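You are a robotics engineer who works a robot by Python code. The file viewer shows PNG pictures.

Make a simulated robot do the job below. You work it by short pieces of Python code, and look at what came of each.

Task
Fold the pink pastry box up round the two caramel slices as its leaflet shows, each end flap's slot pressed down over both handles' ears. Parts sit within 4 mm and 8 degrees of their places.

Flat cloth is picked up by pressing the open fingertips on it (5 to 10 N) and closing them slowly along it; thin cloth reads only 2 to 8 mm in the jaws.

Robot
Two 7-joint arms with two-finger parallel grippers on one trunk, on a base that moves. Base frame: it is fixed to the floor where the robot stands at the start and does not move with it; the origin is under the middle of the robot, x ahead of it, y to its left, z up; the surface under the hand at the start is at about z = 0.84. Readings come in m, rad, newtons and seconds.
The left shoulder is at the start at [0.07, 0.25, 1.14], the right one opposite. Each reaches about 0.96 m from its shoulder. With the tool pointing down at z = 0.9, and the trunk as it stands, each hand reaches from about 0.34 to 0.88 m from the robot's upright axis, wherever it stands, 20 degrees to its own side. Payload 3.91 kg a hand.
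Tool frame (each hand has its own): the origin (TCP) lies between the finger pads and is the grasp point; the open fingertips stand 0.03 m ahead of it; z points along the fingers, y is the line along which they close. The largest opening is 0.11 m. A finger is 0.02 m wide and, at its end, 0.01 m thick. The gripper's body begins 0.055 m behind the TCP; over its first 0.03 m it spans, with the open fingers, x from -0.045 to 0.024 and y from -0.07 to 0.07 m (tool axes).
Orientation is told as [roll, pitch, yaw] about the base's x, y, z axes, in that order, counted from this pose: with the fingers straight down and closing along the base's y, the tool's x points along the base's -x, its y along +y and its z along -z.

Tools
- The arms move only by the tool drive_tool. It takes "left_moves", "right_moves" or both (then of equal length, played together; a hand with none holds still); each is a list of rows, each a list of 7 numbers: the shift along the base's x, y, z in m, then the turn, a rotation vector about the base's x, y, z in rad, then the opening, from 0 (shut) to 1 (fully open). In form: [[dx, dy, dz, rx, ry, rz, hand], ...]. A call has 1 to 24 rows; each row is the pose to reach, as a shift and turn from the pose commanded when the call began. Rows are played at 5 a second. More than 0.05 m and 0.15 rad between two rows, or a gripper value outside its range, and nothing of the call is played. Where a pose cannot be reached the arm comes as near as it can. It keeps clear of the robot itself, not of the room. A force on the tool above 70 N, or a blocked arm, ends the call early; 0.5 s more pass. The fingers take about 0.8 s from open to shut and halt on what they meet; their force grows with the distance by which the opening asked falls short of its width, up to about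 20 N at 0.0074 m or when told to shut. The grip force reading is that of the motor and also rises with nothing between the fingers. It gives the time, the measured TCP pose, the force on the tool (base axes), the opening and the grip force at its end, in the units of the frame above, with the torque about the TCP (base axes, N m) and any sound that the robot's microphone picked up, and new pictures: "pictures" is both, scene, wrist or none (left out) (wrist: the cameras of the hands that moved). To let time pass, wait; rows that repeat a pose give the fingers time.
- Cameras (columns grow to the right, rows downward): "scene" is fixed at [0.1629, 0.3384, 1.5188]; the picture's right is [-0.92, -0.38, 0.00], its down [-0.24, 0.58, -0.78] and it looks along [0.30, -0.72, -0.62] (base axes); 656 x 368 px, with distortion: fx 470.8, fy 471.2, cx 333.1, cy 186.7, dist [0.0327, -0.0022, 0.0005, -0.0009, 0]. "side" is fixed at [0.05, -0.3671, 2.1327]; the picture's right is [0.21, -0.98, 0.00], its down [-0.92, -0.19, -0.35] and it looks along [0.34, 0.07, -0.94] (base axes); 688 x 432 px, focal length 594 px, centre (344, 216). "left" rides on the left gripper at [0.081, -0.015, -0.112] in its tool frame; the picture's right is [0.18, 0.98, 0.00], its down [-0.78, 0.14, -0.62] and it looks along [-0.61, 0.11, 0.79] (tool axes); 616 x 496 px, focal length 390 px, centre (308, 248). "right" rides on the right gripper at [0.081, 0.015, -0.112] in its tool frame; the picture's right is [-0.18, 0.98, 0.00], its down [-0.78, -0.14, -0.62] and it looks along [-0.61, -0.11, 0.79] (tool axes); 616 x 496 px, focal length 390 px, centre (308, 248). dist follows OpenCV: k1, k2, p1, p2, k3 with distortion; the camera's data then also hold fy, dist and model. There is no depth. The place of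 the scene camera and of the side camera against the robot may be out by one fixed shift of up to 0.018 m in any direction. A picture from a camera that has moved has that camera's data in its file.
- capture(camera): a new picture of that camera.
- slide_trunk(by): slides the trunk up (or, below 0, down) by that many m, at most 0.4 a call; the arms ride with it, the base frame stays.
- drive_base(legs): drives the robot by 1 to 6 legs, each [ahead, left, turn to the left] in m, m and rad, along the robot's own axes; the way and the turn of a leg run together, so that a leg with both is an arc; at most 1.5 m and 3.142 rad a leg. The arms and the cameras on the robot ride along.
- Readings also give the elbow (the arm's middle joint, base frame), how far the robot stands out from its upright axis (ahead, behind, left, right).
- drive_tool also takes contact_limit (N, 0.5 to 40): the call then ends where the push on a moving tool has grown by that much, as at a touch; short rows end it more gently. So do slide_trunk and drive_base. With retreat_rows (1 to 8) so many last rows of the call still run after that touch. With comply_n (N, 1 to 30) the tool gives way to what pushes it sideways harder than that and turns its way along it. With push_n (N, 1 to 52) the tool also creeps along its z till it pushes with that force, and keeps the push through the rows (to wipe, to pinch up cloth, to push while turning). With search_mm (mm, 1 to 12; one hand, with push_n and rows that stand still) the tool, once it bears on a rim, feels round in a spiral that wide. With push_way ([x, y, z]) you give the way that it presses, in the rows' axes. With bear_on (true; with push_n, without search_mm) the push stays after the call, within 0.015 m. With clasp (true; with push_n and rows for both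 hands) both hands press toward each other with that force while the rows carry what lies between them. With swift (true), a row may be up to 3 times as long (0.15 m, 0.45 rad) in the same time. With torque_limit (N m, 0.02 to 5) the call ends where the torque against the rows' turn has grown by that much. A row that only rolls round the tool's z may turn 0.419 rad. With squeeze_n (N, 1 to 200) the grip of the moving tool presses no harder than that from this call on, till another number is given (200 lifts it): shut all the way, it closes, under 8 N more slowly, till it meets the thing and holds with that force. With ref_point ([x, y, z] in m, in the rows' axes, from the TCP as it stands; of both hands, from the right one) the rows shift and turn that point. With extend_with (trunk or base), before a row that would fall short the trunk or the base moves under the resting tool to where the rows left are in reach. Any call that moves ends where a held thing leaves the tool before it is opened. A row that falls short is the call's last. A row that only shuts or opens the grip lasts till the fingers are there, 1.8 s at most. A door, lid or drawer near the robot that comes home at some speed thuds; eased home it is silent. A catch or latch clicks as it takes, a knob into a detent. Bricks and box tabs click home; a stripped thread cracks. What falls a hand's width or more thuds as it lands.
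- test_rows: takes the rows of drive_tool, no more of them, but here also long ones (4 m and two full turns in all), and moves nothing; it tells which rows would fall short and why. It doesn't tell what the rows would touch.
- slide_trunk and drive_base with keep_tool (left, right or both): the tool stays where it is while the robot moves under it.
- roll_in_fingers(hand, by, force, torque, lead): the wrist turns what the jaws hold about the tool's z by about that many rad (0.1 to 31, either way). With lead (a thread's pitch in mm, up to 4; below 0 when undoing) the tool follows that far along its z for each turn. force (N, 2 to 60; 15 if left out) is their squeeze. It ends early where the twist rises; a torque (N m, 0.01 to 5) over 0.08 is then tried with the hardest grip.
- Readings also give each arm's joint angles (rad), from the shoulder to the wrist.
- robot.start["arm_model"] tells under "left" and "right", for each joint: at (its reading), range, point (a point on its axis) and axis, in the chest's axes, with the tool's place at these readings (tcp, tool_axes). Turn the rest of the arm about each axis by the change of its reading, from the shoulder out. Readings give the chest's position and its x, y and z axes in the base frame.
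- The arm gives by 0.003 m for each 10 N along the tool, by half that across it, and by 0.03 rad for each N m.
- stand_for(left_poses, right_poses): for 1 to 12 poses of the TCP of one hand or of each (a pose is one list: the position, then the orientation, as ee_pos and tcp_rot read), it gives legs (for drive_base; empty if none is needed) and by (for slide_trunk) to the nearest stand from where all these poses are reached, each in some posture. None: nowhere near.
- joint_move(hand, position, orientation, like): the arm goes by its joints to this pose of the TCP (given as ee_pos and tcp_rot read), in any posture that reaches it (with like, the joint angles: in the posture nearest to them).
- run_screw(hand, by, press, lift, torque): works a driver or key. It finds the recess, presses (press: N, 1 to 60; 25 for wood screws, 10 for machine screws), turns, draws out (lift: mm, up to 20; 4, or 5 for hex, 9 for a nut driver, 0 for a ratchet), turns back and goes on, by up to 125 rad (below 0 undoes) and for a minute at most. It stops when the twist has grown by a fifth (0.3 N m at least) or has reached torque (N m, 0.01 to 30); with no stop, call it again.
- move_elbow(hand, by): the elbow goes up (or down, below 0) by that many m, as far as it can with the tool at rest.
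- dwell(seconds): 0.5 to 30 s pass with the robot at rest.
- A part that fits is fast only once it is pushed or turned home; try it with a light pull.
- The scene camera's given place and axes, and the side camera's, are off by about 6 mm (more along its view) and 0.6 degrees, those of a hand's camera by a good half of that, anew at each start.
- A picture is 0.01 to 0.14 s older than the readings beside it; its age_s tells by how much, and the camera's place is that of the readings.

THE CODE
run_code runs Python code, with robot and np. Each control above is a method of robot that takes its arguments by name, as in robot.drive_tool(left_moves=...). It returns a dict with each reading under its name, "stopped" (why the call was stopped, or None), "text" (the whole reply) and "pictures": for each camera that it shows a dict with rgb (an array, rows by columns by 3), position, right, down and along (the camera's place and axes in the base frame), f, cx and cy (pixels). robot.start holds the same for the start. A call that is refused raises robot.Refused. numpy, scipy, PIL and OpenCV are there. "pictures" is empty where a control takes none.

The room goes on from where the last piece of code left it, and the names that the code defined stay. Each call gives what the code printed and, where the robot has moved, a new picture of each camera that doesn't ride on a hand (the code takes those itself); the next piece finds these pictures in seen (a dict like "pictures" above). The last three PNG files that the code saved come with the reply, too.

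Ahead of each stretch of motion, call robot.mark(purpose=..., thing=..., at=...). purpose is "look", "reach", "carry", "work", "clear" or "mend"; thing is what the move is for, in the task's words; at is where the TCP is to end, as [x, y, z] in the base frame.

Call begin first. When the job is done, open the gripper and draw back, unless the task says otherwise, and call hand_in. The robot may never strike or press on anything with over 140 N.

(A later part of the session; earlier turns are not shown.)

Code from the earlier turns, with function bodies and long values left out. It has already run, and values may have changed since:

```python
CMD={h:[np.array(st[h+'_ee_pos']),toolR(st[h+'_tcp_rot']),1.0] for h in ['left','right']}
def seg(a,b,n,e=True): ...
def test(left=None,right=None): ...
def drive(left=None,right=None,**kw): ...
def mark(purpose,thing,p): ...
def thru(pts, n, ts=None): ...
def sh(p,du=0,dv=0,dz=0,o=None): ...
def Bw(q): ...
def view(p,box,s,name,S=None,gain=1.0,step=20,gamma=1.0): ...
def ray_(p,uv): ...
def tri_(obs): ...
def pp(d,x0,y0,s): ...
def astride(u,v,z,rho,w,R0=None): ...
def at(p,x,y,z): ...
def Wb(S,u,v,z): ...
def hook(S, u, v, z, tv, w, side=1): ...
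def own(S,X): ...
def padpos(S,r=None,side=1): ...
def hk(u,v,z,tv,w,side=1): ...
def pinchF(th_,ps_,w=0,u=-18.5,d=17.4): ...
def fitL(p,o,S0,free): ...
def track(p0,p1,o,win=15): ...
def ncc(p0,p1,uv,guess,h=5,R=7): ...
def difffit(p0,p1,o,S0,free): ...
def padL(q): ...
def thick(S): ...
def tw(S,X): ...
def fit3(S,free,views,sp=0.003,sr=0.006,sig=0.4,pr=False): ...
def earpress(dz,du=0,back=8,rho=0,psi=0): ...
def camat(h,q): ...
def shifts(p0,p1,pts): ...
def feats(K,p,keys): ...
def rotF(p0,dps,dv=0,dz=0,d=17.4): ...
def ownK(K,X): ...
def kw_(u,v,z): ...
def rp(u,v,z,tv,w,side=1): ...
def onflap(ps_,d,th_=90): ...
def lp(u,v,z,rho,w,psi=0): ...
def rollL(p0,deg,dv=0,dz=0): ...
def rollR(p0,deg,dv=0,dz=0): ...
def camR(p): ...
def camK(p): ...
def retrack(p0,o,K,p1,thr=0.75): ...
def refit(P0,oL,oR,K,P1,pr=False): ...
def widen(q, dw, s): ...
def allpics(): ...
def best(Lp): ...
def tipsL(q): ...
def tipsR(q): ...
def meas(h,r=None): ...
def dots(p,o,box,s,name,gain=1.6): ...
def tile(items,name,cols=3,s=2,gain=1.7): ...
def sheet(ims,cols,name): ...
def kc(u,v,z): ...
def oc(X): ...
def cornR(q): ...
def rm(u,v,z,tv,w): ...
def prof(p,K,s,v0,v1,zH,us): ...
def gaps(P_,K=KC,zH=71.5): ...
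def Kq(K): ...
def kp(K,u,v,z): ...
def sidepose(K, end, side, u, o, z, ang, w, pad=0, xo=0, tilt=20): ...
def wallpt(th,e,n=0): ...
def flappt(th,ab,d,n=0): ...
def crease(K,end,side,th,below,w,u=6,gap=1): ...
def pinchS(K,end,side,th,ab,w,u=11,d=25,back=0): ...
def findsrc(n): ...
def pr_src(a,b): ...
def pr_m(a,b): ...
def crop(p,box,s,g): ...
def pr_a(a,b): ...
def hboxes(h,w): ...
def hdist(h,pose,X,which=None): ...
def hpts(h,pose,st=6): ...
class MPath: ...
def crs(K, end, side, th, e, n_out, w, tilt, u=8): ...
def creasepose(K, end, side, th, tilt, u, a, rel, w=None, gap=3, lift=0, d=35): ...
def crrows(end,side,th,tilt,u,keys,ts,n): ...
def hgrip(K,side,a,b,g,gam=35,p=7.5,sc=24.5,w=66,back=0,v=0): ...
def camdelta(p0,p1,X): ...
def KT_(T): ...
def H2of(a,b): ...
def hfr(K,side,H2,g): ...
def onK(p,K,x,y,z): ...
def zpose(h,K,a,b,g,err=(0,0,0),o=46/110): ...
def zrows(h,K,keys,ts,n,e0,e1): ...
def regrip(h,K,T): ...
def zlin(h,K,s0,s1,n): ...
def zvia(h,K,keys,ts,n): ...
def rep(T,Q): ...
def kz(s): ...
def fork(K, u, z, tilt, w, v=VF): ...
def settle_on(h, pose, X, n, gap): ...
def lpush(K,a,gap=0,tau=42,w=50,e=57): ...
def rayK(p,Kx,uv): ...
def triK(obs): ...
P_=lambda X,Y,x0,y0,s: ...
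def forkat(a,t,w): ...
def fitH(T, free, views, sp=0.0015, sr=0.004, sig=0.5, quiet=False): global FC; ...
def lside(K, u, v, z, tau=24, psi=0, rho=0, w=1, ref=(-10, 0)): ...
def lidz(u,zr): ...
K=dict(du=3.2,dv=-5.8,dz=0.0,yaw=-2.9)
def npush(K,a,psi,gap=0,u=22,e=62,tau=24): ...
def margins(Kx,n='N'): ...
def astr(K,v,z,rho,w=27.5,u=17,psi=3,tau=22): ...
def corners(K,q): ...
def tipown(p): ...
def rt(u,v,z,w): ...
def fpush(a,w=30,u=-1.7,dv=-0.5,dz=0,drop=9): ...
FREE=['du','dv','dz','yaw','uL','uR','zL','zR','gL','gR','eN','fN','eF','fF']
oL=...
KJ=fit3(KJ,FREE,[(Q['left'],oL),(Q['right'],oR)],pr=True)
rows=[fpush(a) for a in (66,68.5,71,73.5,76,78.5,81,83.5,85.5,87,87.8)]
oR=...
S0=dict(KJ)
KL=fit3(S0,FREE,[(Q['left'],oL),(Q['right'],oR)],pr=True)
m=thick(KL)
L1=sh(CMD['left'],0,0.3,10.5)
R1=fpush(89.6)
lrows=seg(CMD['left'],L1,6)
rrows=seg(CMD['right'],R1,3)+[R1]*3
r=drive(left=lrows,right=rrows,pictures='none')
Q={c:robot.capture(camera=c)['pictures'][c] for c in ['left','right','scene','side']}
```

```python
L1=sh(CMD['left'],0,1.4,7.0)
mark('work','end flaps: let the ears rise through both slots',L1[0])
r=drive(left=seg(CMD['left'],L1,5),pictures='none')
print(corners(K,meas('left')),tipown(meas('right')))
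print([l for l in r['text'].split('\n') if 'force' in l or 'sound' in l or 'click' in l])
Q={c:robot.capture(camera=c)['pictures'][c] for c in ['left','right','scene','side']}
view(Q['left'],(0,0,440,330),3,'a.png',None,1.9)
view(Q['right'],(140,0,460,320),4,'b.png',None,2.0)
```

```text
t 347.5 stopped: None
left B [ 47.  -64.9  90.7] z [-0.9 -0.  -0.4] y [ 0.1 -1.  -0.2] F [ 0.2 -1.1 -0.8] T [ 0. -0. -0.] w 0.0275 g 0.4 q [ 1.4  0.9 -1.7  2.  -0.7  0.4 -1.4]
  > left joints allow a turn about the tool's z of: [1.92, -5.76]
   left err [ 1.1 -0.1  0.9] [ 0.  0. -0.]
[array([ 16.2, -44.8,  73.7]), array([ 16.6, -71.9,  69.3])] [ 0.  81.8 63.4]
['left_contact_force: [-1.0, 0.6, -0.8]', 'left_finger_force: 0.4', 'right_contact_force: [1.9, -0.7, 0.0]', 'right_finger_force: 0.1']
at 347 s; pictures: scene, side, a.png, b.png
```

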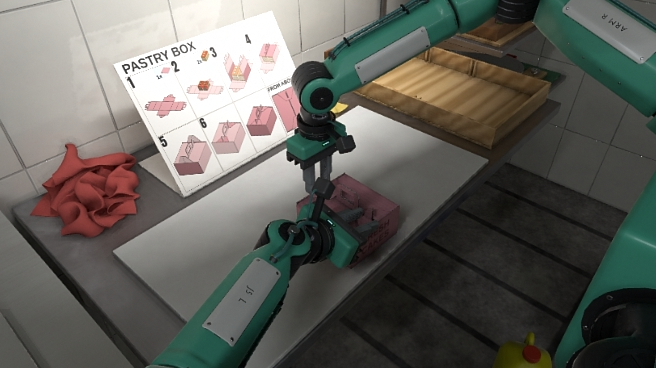

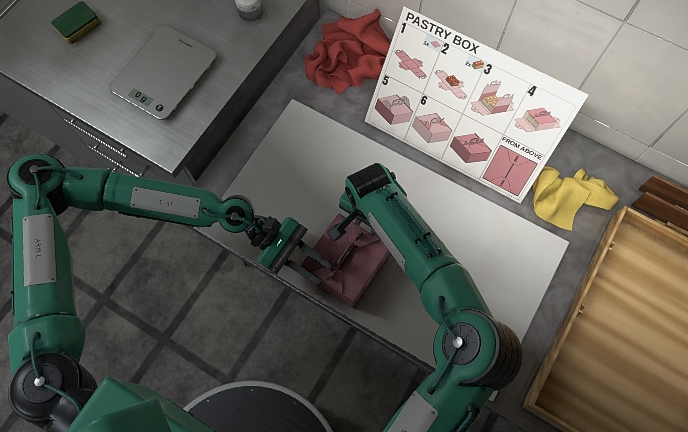

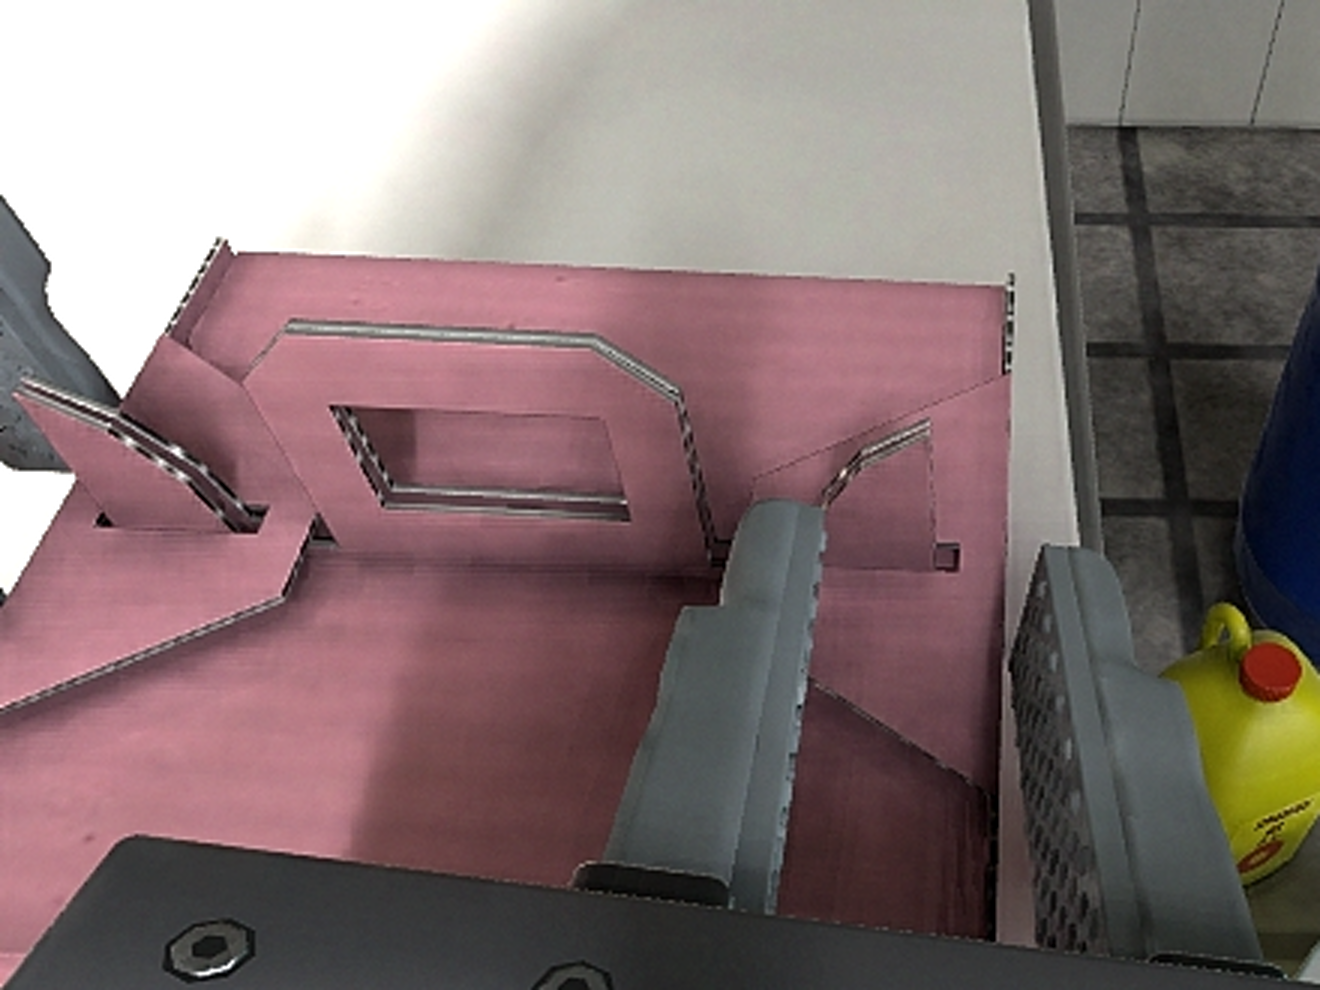

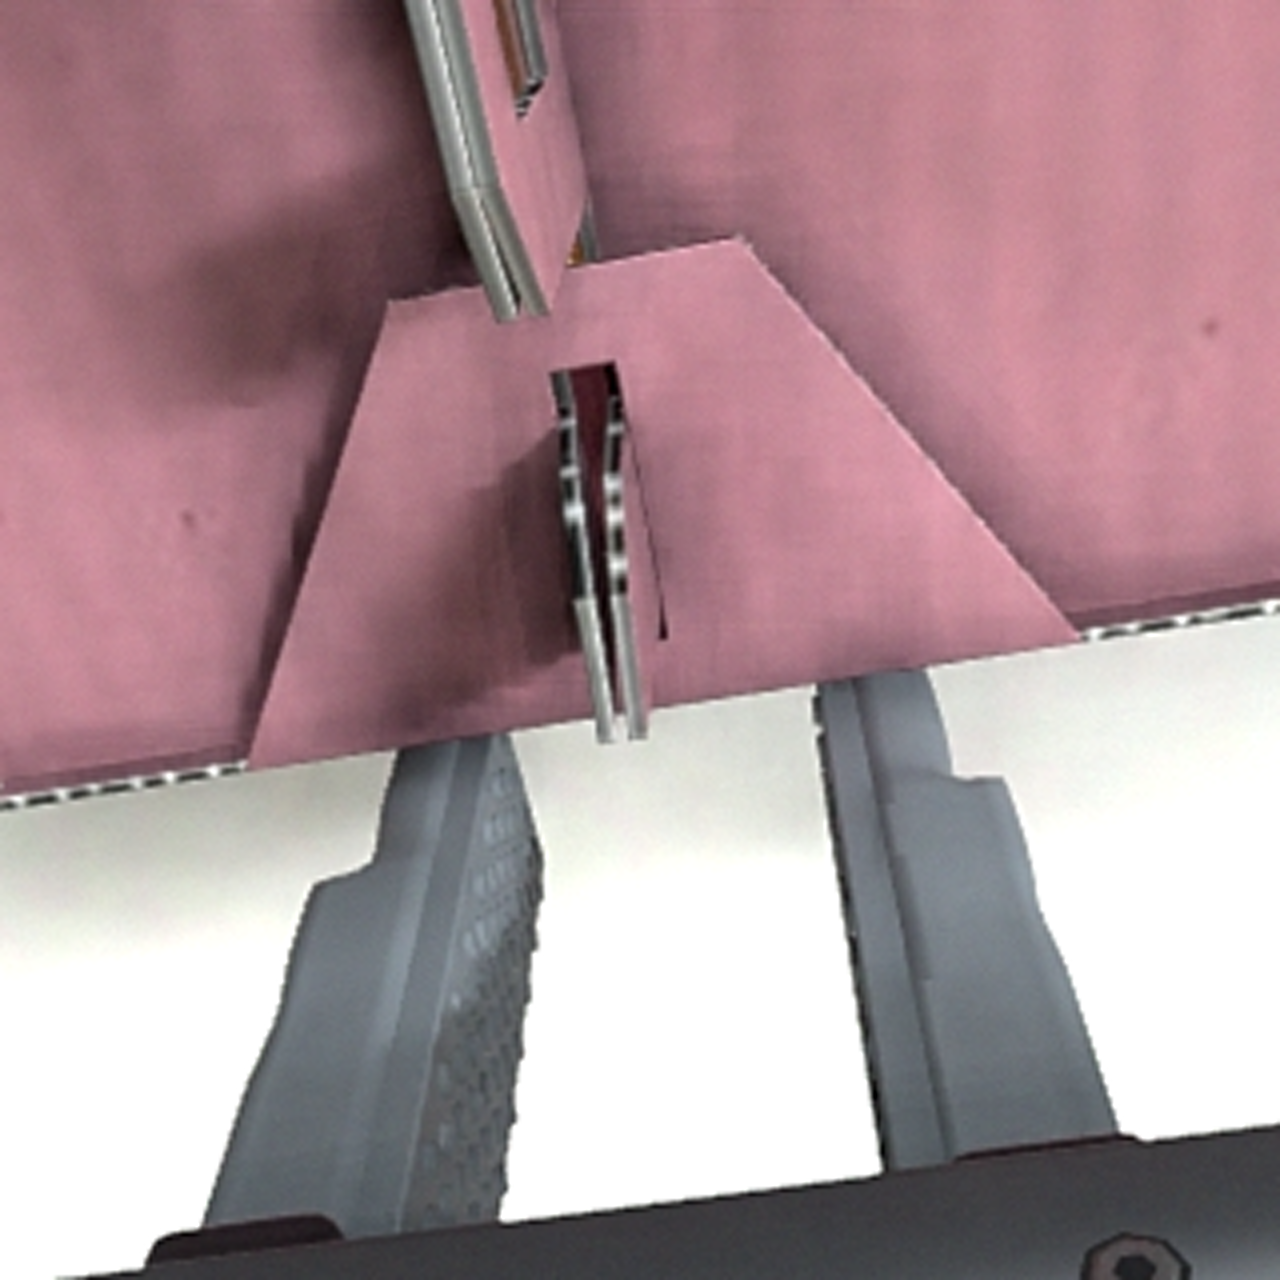

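```python
oL=pp({('w',-1,1,1):(232,253),('w',-1,-1,1):(1004,287),('ew',-1,-1,0):(1011,274),('ew',-1,1,0):(219,238),('fb',-1,-1,1):(1008,374),('fb',-1,1,1):(163,335),
('ear',1,1,1):(12,393),('ear',-1,1,1):(23,376),('ear',1,-1,1):(929,432),('ear',-1,-1,1):(928,417),('hole0',1,1,1):(382,507),('hole0',1,-1,1):(631,521),
('hole1',1,1,1):(329,404),('hole1',1,-1,1):(606,415),('top',1,1,1):(284,334),('top',1,-1,1):(593,348),
('s0',1,-1,1):(958,571),('s0',-1,-1,1):(959,543),('ft',1,1,1):(281,593),('s1',1,1,1):(255,533),('s1',-1,1,1):(268,506),('s0',1,1,1):(94,527),('ft',-1,-1,1):(754,479)},0,0,3)
oR=pp({('ft',-1,1,1):(388,302),('ft',1,1,1):(739,238),('fb',-1,1,1):(248,767),('fb',1,1,1):(1083,637),('s1',-1,1,1):(550,372),('s1',1,1,1):(615,361),
('s0',1,1,1):(668,638),('ear',-1,1,1):(597,744),('ear',1,1,1):(649,739),('ch',-1,1,1):(497,323),('ch',1,1,1):(551,314)},140,0,4)
S0=dict(KL); S0.update(eF=90,fF=179,zL=68,zR=68,fN=181)
KM=fit3(S0,FREE,[(Q['left'],oL),(Q['right'],oR)],pr=True)
margins(KM,'F')
m=thick(KM)
for k in [('s1',1,1),('s0',1,1),('ein',1,1),('eroot',1,1),('ft',1,1),('ear',1,1),('ear',-1,1),('ew',1,1),('ft',1,-1),('s1',1,-1),('w',1,1),('w',-1,1)]: print(k,m[k][0])
view(Q['side'],(370,0,600,210),5,'c.png',None,1.0)
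```

```text
rms 0.74 {'du': '4.8+-2.2', 'dv': '-6.8+-2.2', 'dz': '0.1+-2.1', 'yaw': '-3.2+-0.3', 'uL': '1.6+-0.3', 'uR': '3.1+-0.3', 'zL': '68.8+-0.3', 'zR': '68.6+-0.3', 'gL': '91.4+-0.5', 'gR': '93.2+-0.7', 'eN': '90.0+-0.1', 'fN': '180.7+-0.4', 'eF': '90.7+-0.2', 'fF': '177.5+-0.4'} [-0.3  0.  -0.1  0.9  0.5 -0.5  0.2 -0.   0.1  0.4 -0.2  0.4]
[(('w', -1, 1, 1), [2.3, 0.3]), (('w', -1, -1, 1), [-1.0, 0.2]), (('fb', -1, 1, 1), [-1.3, -0.1]), (('ear', 1, -1, 1), [-0.2, 1.2]), (('hole0', 1, -1, 1), [1.3, 0.0]), (('hole1', 1, 1, 1), [-1.6, -1.1]), (('top', 1, 1, 1), [-1.3, 0.2]), (('ft', 1, 1, 1), [-1.2, 0.0]), (('s1', 1, 1, 1), [1.5, -0.5]), (('s1', -1, 1, 1), [1.3, -0.8]), (('ft', -1, 1, 1), [0.1, 0.9]), (('s1', -1, 1, 1), [-0.5, -1.7]), (('s1', 1, 1, 1), [-0.1, -1.9]), (('ear', 1, 1, 1), [-0.9, -0.3])]
rel 86.8 flap tip radius 83.8 ear radii [99.8, 99.6] tips u [0.81, -1.37]
('s1', 1, 1) [ 2.8 38.6 74.1]
('s0', 1, 1) [ 2.8 64.1 73. ]
('ein', 1, 1) [ 1.5 43.3 70.8]
('eroot', 1, 1) [ 1.6 61.3 69.6]
('ft', 1, 1) [14.1 31.9 74.4]
('ear', 1, 1) [ 0.8 60.3 99.1]
('ear', -1, 1) [-1.4 60.3 98.9]
('ew', 1, 1) [66.3 71.1 72.7]
('ft', 1, -1) [ 14.1 -32.8  72.2]
('s1', 1, -1) [  2.8 -39.5  72.3]
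('w', 1, 1) [66.9 70.6 67.3]
('w', -1, 1) [-68.4  70.6  67.3]
at 347 s; pictures: c.png
```

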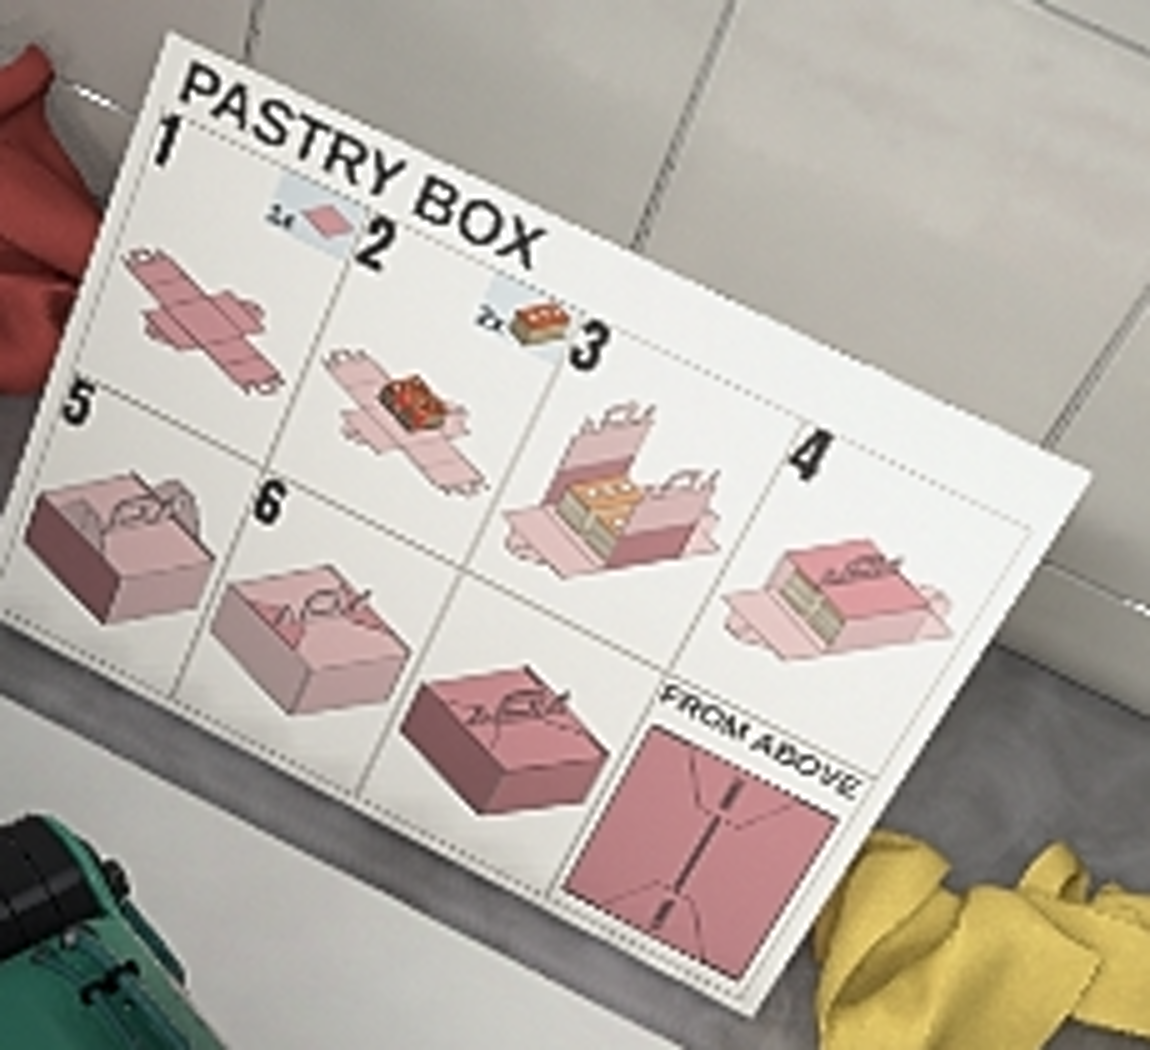

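```python
t0=tipown(CMD['right']); print(t0)
P=rt(-1.0,52,71.3,24)
mark('work','far end flap: press its slot down over the ears',P[0])
rows=[rt(t0[0],t0[1]+0.3,67,30),rt(t0[0],t0[1]+1.0,72,30),rt(t0[0],t0[1]+1.5,77,29),rt(-1.3,t0[1]-2,80.5,27),rt(-1.0,t0[1]-10,81.5,25),rt(-1.0,t0[1]-19,81,24)]
print([hh(CMD['left'],q) for q in rows+[P]])
r=drive(right=rows,pictures='none')
print(tipown(meas('right')))
Q={c:robot.capture(camera=c)['pictures'][c] for c in ['left','right','scene','side']}
view(Q['left'],(0,0,440,330),3,'a.png',None,1.9)
view(Q['right'],(140,0,460,320),4,'b.png',None,2.0)
```

```text
[-1.7 82.8 63.7]
[56.7, 59.0, 60.9, 59.5, 54.0, 46.1, 32.0]
t 349.0 stopped: None
right B [  2.2  56.4 109.7] z [-0.  0. -1.] y [ 1.   0.1 -0. ] F [ 0.3 -0.1  0.2] T [ 0. -0. -0.] w 0.0236 g 0.1 q [ 2.   0.1 -2.2  1.4  2.1 -1.1  1.1]
  > right joints allow a turn about the tool's z of: [2.094, -4.189]
   right err [ 3.2 -1.4 -0.6] [-0. -0. -0.]
[ 2.  62.4 80.4]
at 349 s; pictures: scene, side, a.png, b.png
```

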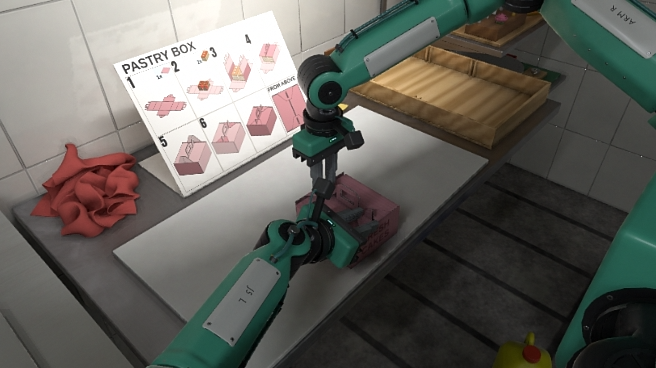

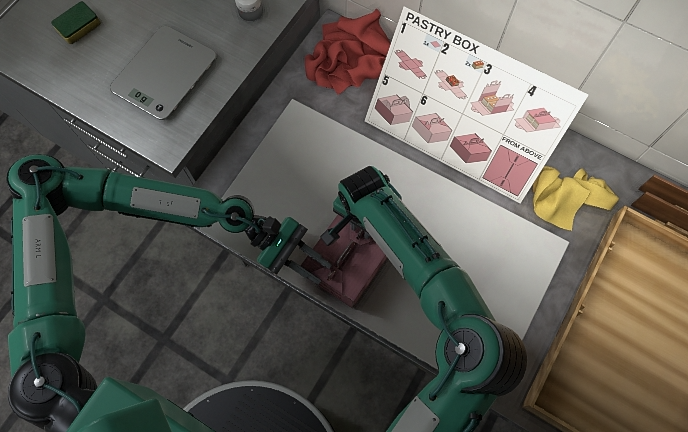

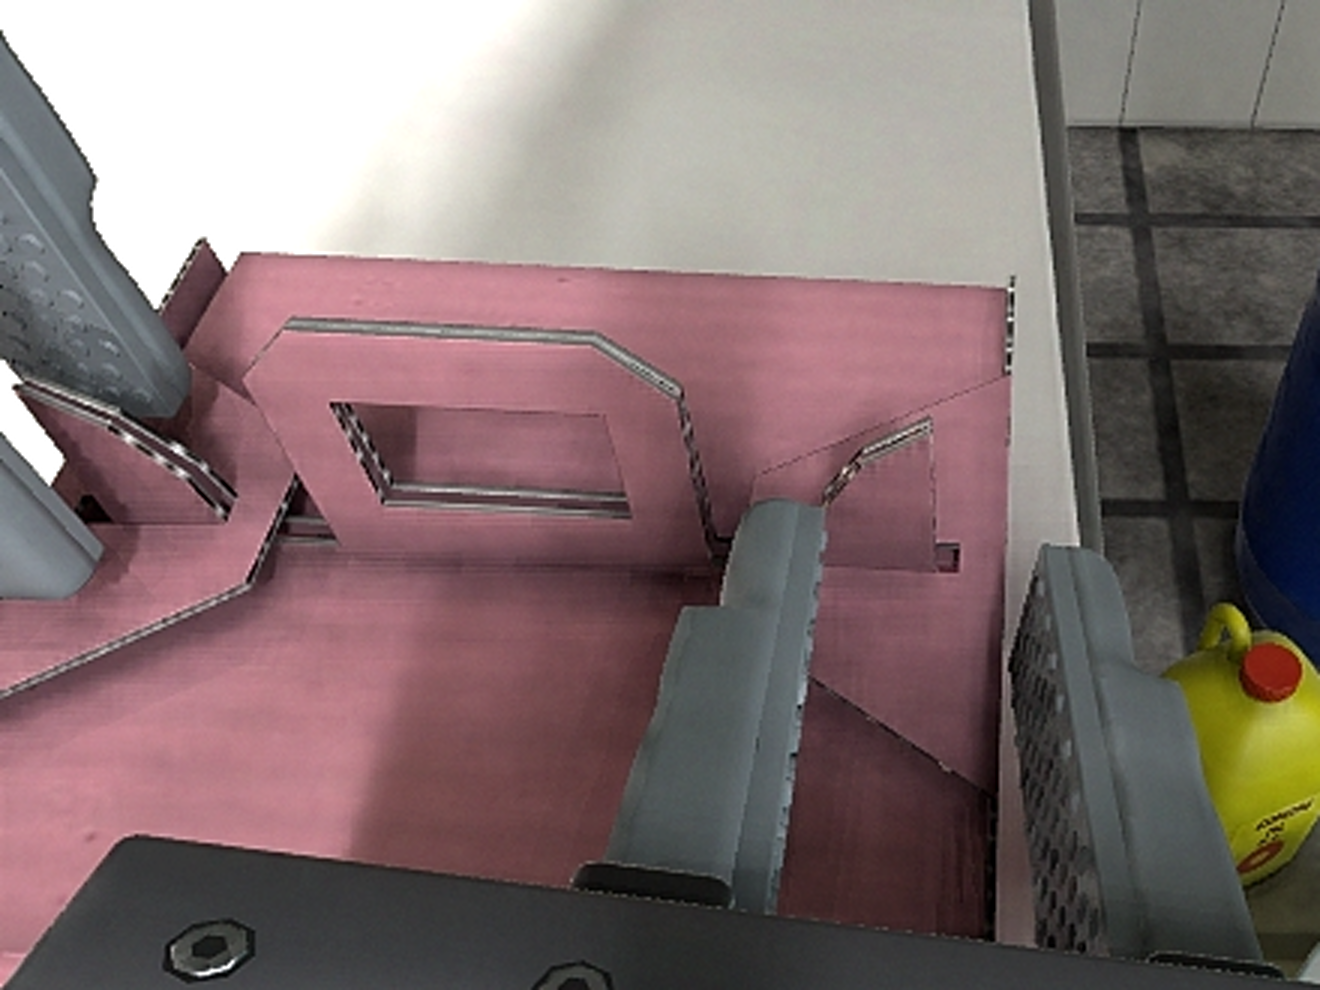

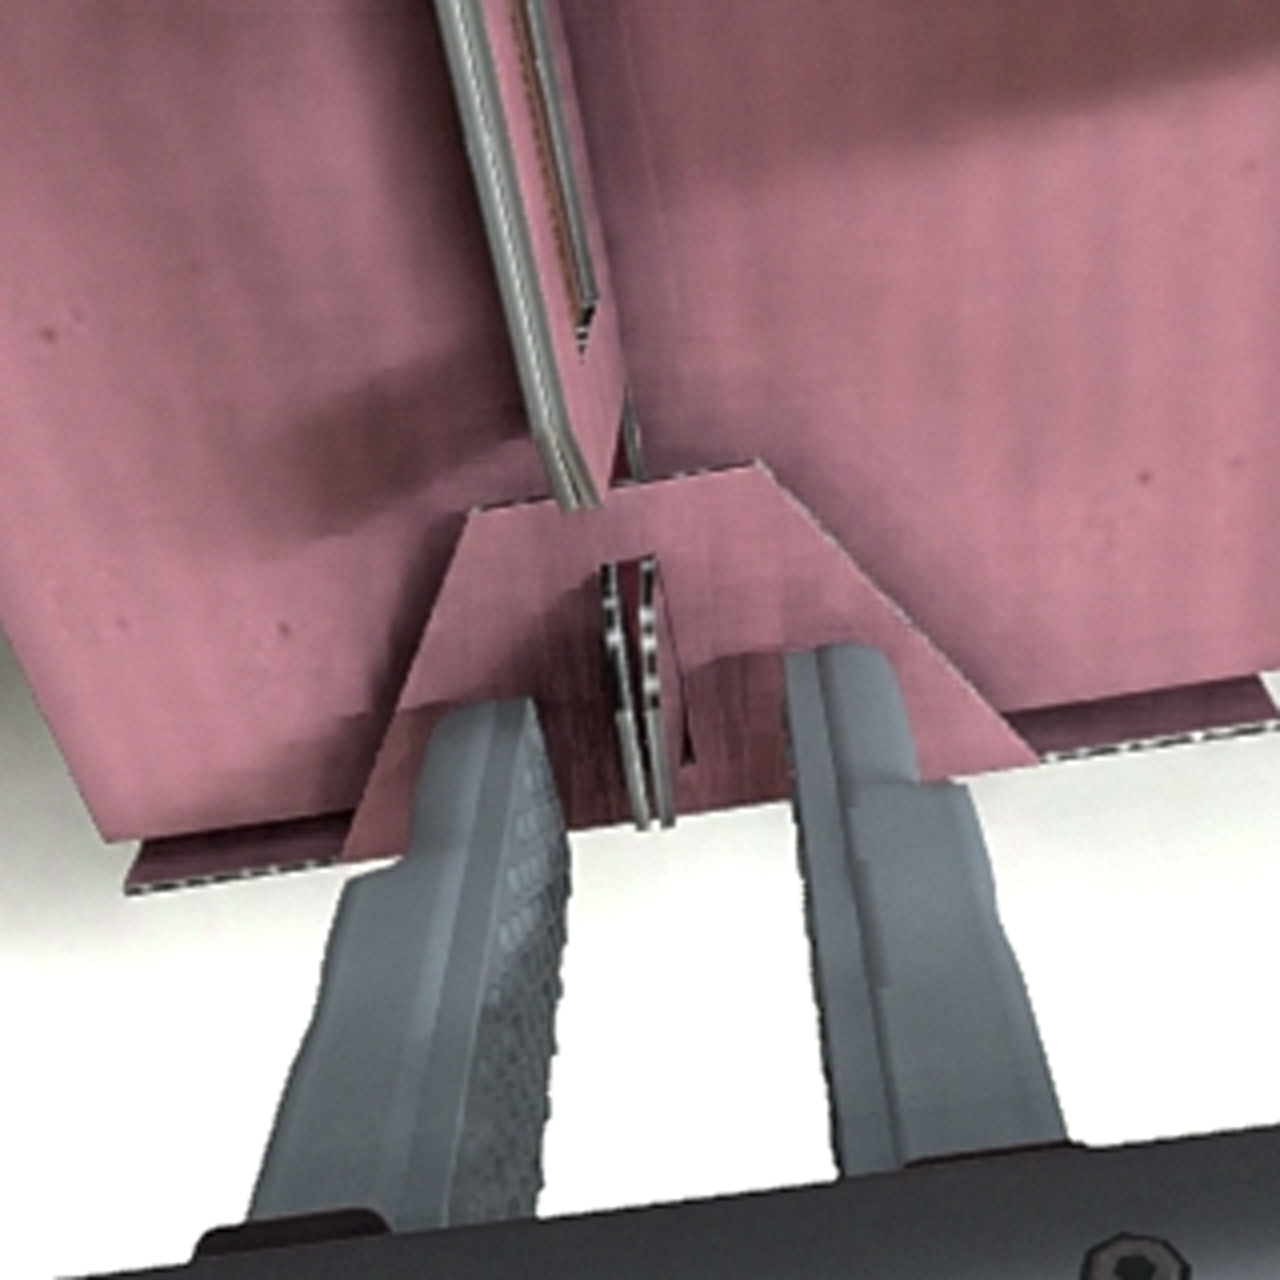

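```python
oL=pp({('w',-1,1,1):(241,253),('w',-1,-1,1):(1005,289),('ew',-1,-1,0):(1012,276),('ew',-1,1,0):(202,238),('fb',-1,-1,1):(1009,376),
('ear',1,1,1):(13,392),('ear',-1,1,1):(23,375),('ear',1,-1,1):(930,431),('ear',-1,-1,1):(929,416),('hole0',1,1,1):(382,505),('hole0',1,-1,1):(632,519),
('hole1',1,1,1):(329,402),('hole1',1,-1,1):(606,413),('top',1,1,1):(284,332),('top',1,-1,1):(593,346),
('s0',1,-1,1):(959,572),('s0',-1,-1,1):(960,544),('ft',1,1,1):(244,582),('s1',1,1,1):(226,522),('ft',-1,-1,1):(755,478)},0,0,3)
oR=pp({('ft',-1,1,1):(472,515),('ft',1,1,1):(754,464),('fb',-1,1,1):(341,858),('fb',1,1,1):(1040,763),('s1',-1,1,1):(600,565),('s1',1,1,1):(654,555),
('s0',1,1,1):(693,763),('ear',-1,1,1):(637,832),('ear',1,1,1):(673,828),('ch',-1,1,1):(561,511),('ch',1,1,1):(601,506),('w',-1,1,1):(106,842),('ew',-1,1,0):(125,892),('w',1,1,1):(1290,669)},140,0,4)
oR.pop(('w',1,1,1))
S0=dict(KM); S0.update(eF=87,fF=174)
KN=fit3(S0,FREE,[(Q['left'],oL),(Q['right'],oR)],pr=True)
m=thick(KN)
for k in [('s1',1,1),('s0',1,1),('ein',1,1),('ft',1,1),('ew',1,1),('ft',1,-1),('s1',1,-1)]: print(k,m[k][0])
view(Q['left'],(0,90,130,220),8,'a.png',None,2.2)
```

```text
rms 0.58 {'du': '4.2+-2.2', 'dv': '-7.2+-2.2', 'dz': '-0.3+-2.2', 'yaw': '-3.3+-0.3', 'uL': '1.5+-0.3', 'uR': '3.0+-0.2', 'zL': '69.3+-0.3', 'zR': '69.2+-0.3', 'gL': '91.3+-0.5', 'gR': '93.7+-0.5', 'eN': '90.0+-0.1', 'fN': '180.1+-0.5', 'eF': '87.7+-0.1', 'fF': '173.9+-0.4'} [-0.4 -0.1 -0.2  0.9  0.3 -0.3  0.5  0.1  0.2  0.1  1.1  0.2]
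[(('ear', 1, -1, 1), [-0.3, 1.1]), (('hole0', 1, -1, 1), [1.2, 0.1]), (('hole1', 1, 1, 1), [-1.4, -1.1]), (('top', 1, 1, 1), [-1.2, 0.2]), (('ft', 1, 1, 1), [1.4, 0.9]), (('fb', -1, 1, 1), [-0.0, 1.7]), (('s1', -1, 1, 1), [-0.3, -1.2]), (('s1', 1, 1, 1), [-0.0, -1.0])]
('s1', 1, 1) [ 2.8 42.6 76.1]
('s0', 1, 1) [ 2.8 68.  73.4]
('ein', 1, 1) [ 1.4 43.3 71.3]
('ft', 1, 1) [14.1 36.  76.8]
('ew', 1, 1) [66.3 75.  72.6]
('ft', 1, -1) [ 14.1 -32.8  72.7]
('s1', 1, -1) [  2.8 -39.5  72.7]
at 349 s; pictures: a.png
```

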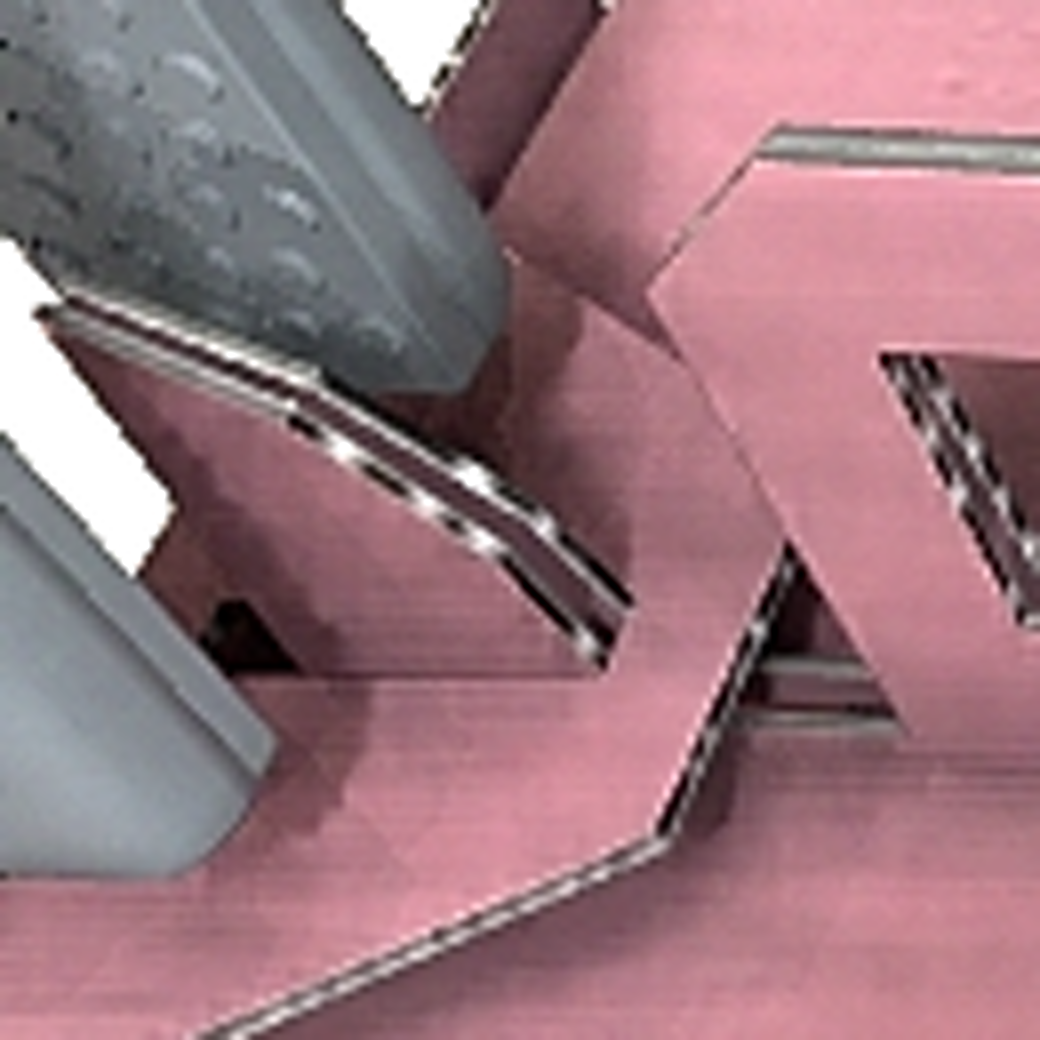

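```python
pts=[CMD['right'],rt(-1.5,54,79.5,24),rt(-1.7,48,76.5,24),rt(-1.7,46.5,72.0,24)]
rows=thru(pts,7)
print([np.round(tipown(q),1) for q in rows],[hh(CMD['left'],q) for q in rows])
mark('work','far end flap: press its slot down over the ears',rows[-1][0])
r=drive(right=rows,contact_limit=5,pictures='none')
print(tipown(meas('right')))
print([l for l in r['text'].split('\n') if 'force' in l or 'sound' in l or 'click' in l])
Q={c:robot.capture(camera=c)['pictures'][c] for c in ['left','right','scene','side']}
view(Q['left'],(0,0,440,330),3,'a.png',None,1.9)
view(Q['right'],(140,0,460,320),4,'b.png',None,2.0)
```

```text
[array([-1.3, 59.1, 80.5]), array([-1.5, 55.1, 79.8]), array([-1.6, 51.9, 78.8]), array([-1.7, 49.1, 77.5]), array([-1.7, 47.7, 76. ]), array([-1.7, 46.8, 74.1]), array([-1.7, 46.5, 72. ])] [42.1, 38.6, 35.7, 33.0, 31.1, 29.5, 28.2]
t 350.9 stopped: None
right B [  1.6  39.7 102.4] z [-0.  0. -1.] y [ 1.   0.1 -0. ] F [-0.4 -0.8  0.9] T [-0.  0.  0.] w 0.0235 g 0.0 q [ 2.   0.1 -2.2  1.5  2.1 -1.1  1.1]
  > right joints allow a turn about the tool's z of: [2.094, -4.189]
   right err [ 2.4 -0.9  1.1] [-0. -0. -0.]
[ 0.5 45.7 73.1]
['left_contact_force: [-1.2, 0.2, -0.4]', 'left_finger_force: 0.2', 'right_contact_force: [-0.9, -0.1, 0.9]', 'right_finger_force: 0.0']
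at 351 s; pictures: scene, side, a.png, b.png
```

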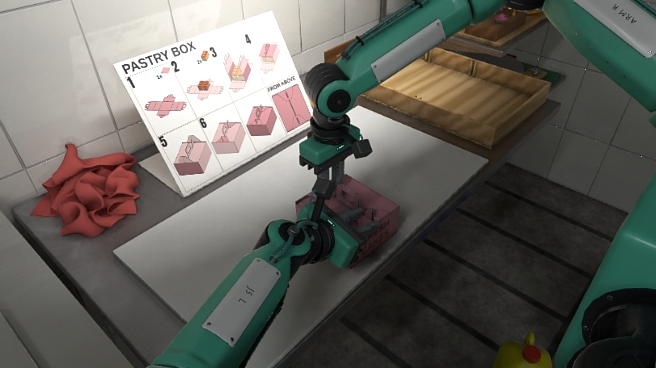

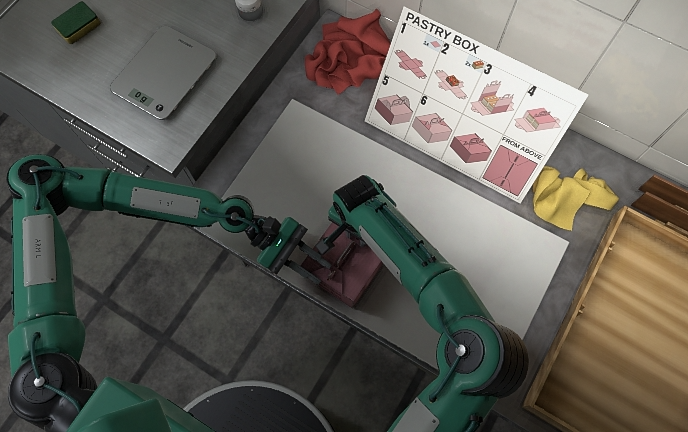

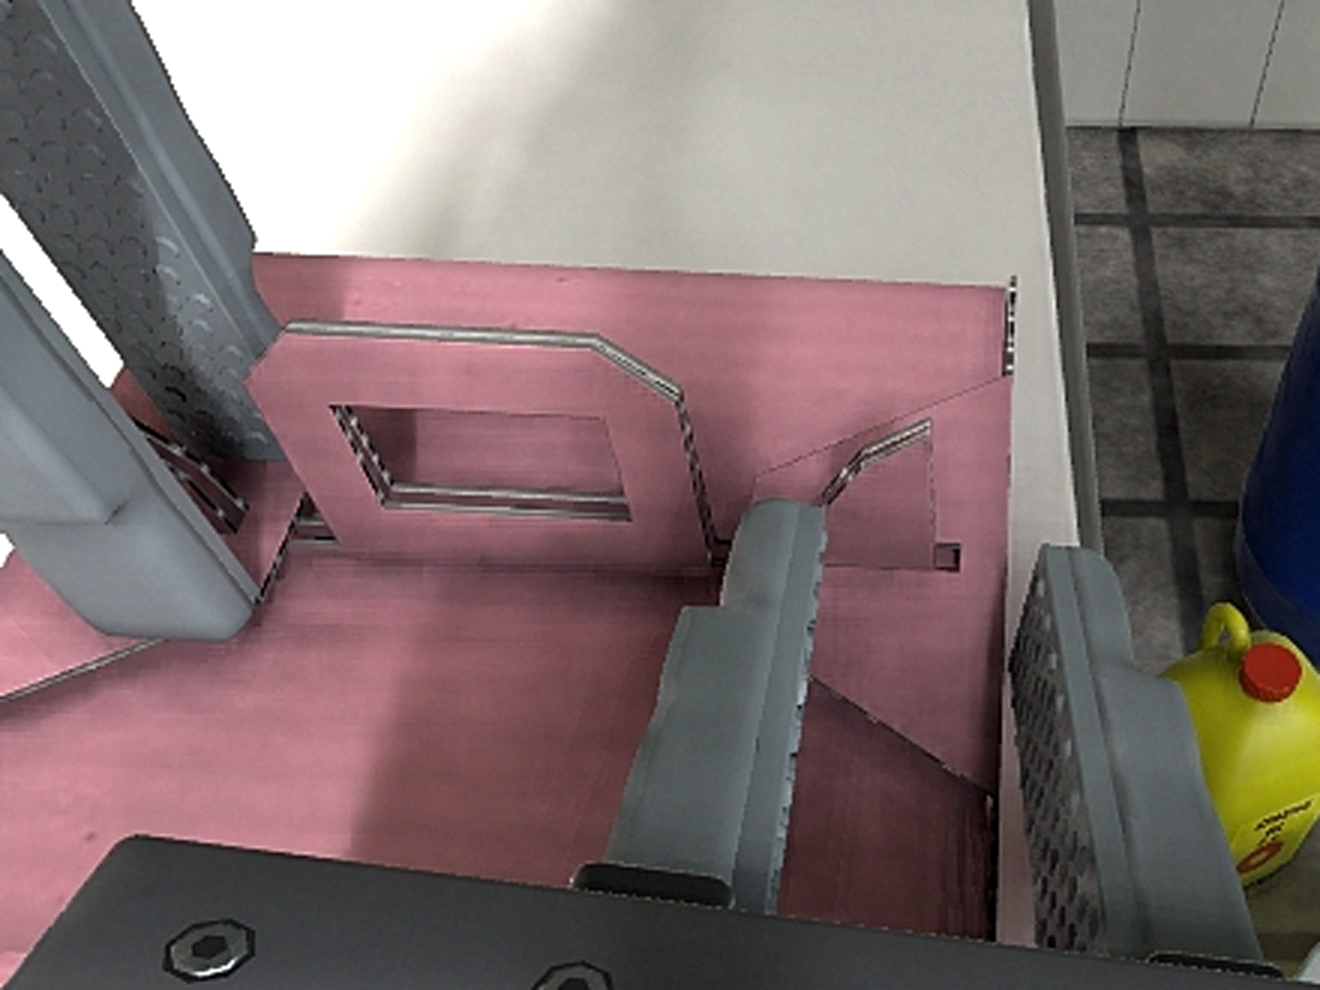

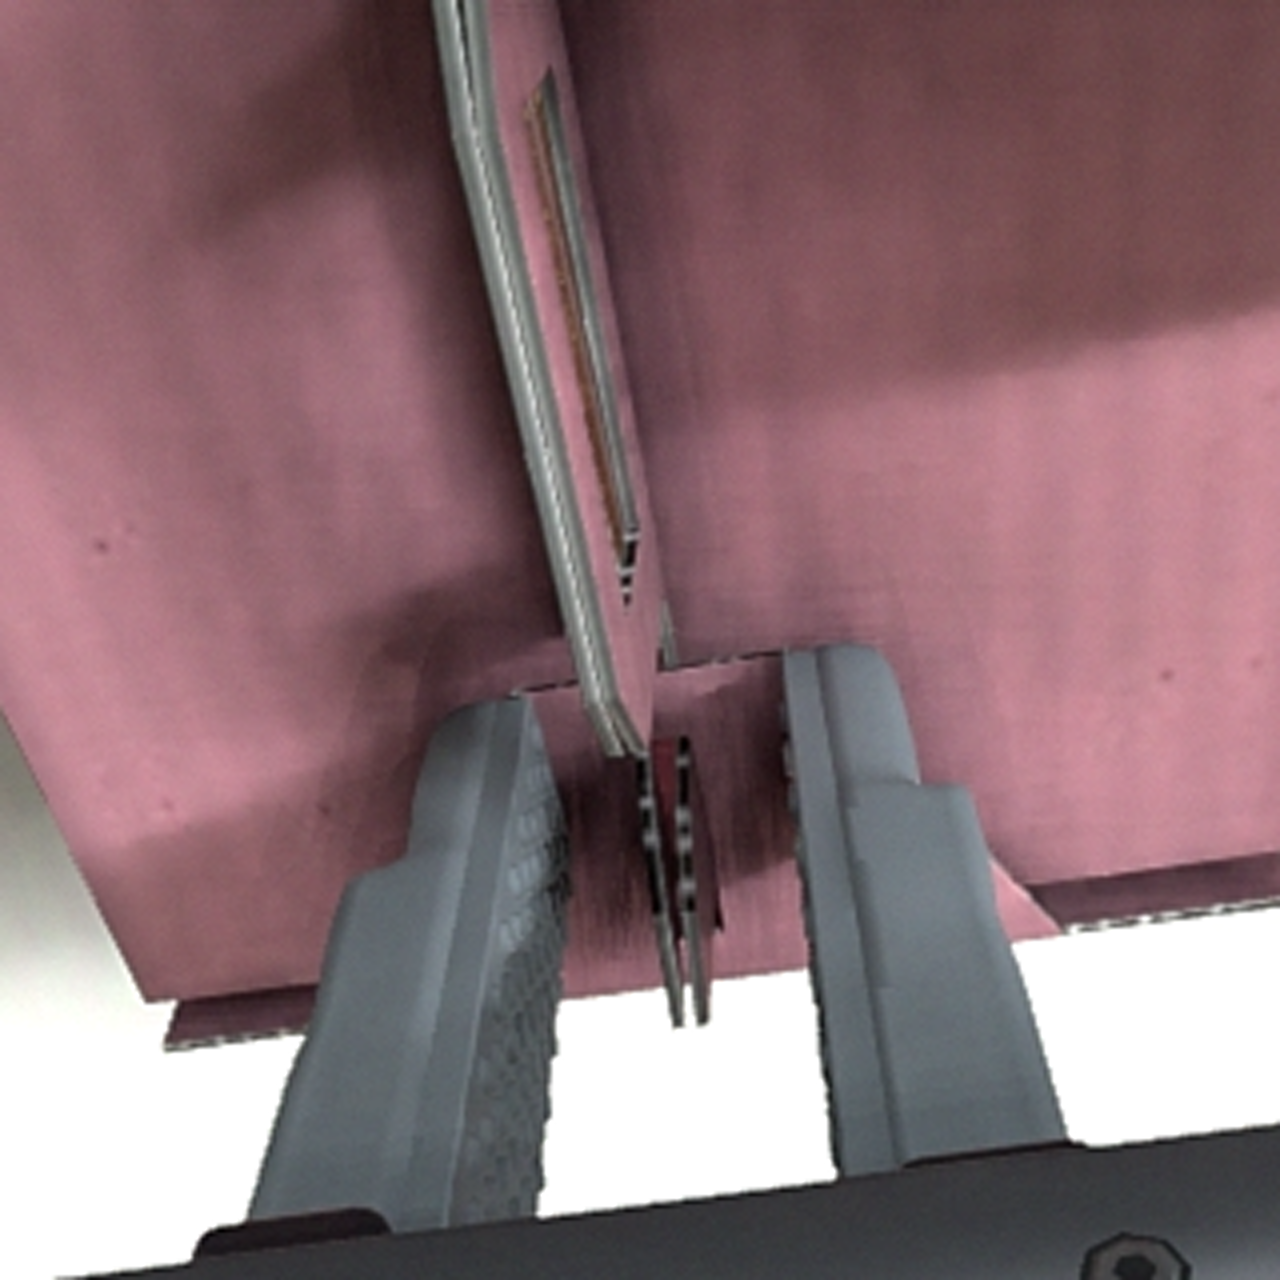

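```python
L1=sh(CMD['left'],0,-0.8,-3.2); R1=sh(CMD['right'],0,-1.0,-2.2)
mark('work','both end flaps: press their slots home over the ears',R1[0])
r=drive(left=seg(CMD['left'],L1,4),right=seg(CMD['right'],R1,4),contact_limit=7,pictures='none')
print(corners(K,meas('left')),tipown(meas('right')))
print(r['text'])
Q={c:robot.capture(camera=c)['pictures'][c] for c in ['left','right','scene','side']}
view(Q['left'],(0,0,440,330),3,'a.png',None,1.9)
view(Q['right'],(140,0,460,320),4,'b.png',None,2.0)
```

```text
t 352.0 stopped: None
left B [ 48.6 -66.   86.5] z [-0.9 -0.  -0.4] y [ 0.1 -1.  -0.2] F [-1.1 -0.4  0.5] T [ 0. -0. -0.] w 0.0274 g 0.2 q [ 1.4  0.9 -1.7  2.  -0.7  0.4 -1.4]
right B [ 1.7 38.5 98.4] z [-0.  0. -1.] y [ 1.   0.1 -0. ] F [-0.3  1.1  1.7] T [-0.  0.  0.] w 0.0236 g 0.3 q [ 2.   0.1 -2.2  1.5  2.1 -1.1  1.1]
  > left joints allow a turn about the tool's z of: [1.92, -5.76]
  > right joints allow a turn about the tool's z of: [2.094, -4.189]
   left err [ 2.7 -0.4 -0.1] [0. 0. 0.]
   right err [ 2.6 -1.  -0.7] [-0. -0. -0.]
[array([ 17.8, -46. ,  69.5]), array([ 18.1, -73.1,  65.1])] [ 0.7 44.6 69.1]
time: 352.0
left_ee_pos: [0.3532, -0.2202, 0.9396]
left_tcp_rot: [-0.42, 1.168, 0.79]
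left_contact_force: [-0.7, -0.9, 0.5]
left_wrist_torque: [0.0, 0.01, -0.02]
left_grip_width: 0.0274
left_finger_force: 0.2
left_joint angles: [1.384, 0.881, -1.705, 2.002, -0.675, 0.433, -1.417]
left_elbow: [0.356, 0.3049, 1.0898]
right_ee_pos: [0.4371, -0.2983, 0.9515]
right_tcp_rot: [-0.003, -0.007, -0.379]
right_contact_force: [0.9, -0.6, 1.7]
right_wrist_torque: [0.01, -0.05, 0.02]
right_grip_width: 0.0236
right_finger_force: 0.3
right_joint angles: [2.012, 0.145, -2.187, 1.511, 2.086, -1.107, 1.154]
right_elbow: [0.1774, -0.5205, 1.3023]
left joints allow a turn about the tool's z of: [1.92, -5.76]
right joints allow a turn about the tool's z of: [2.094, -4.189]
trunk travel left (down, up): [-0.577, 0.363]
robot x, y, heading: [-0.1372, -0.1041, -0.333]
stands out: [0.661, 0.29, 0.62, 0.369]
chest position: [-0.1346, -0.1023, 1.142]
chest axes: [[0.9457, -0.3251, -0.004], [0.3251, 0.9457, -0.001], [0.0041, -0.0003, 1.0]]
at 352 s; pictures: scene, side, a.png, b.png
```

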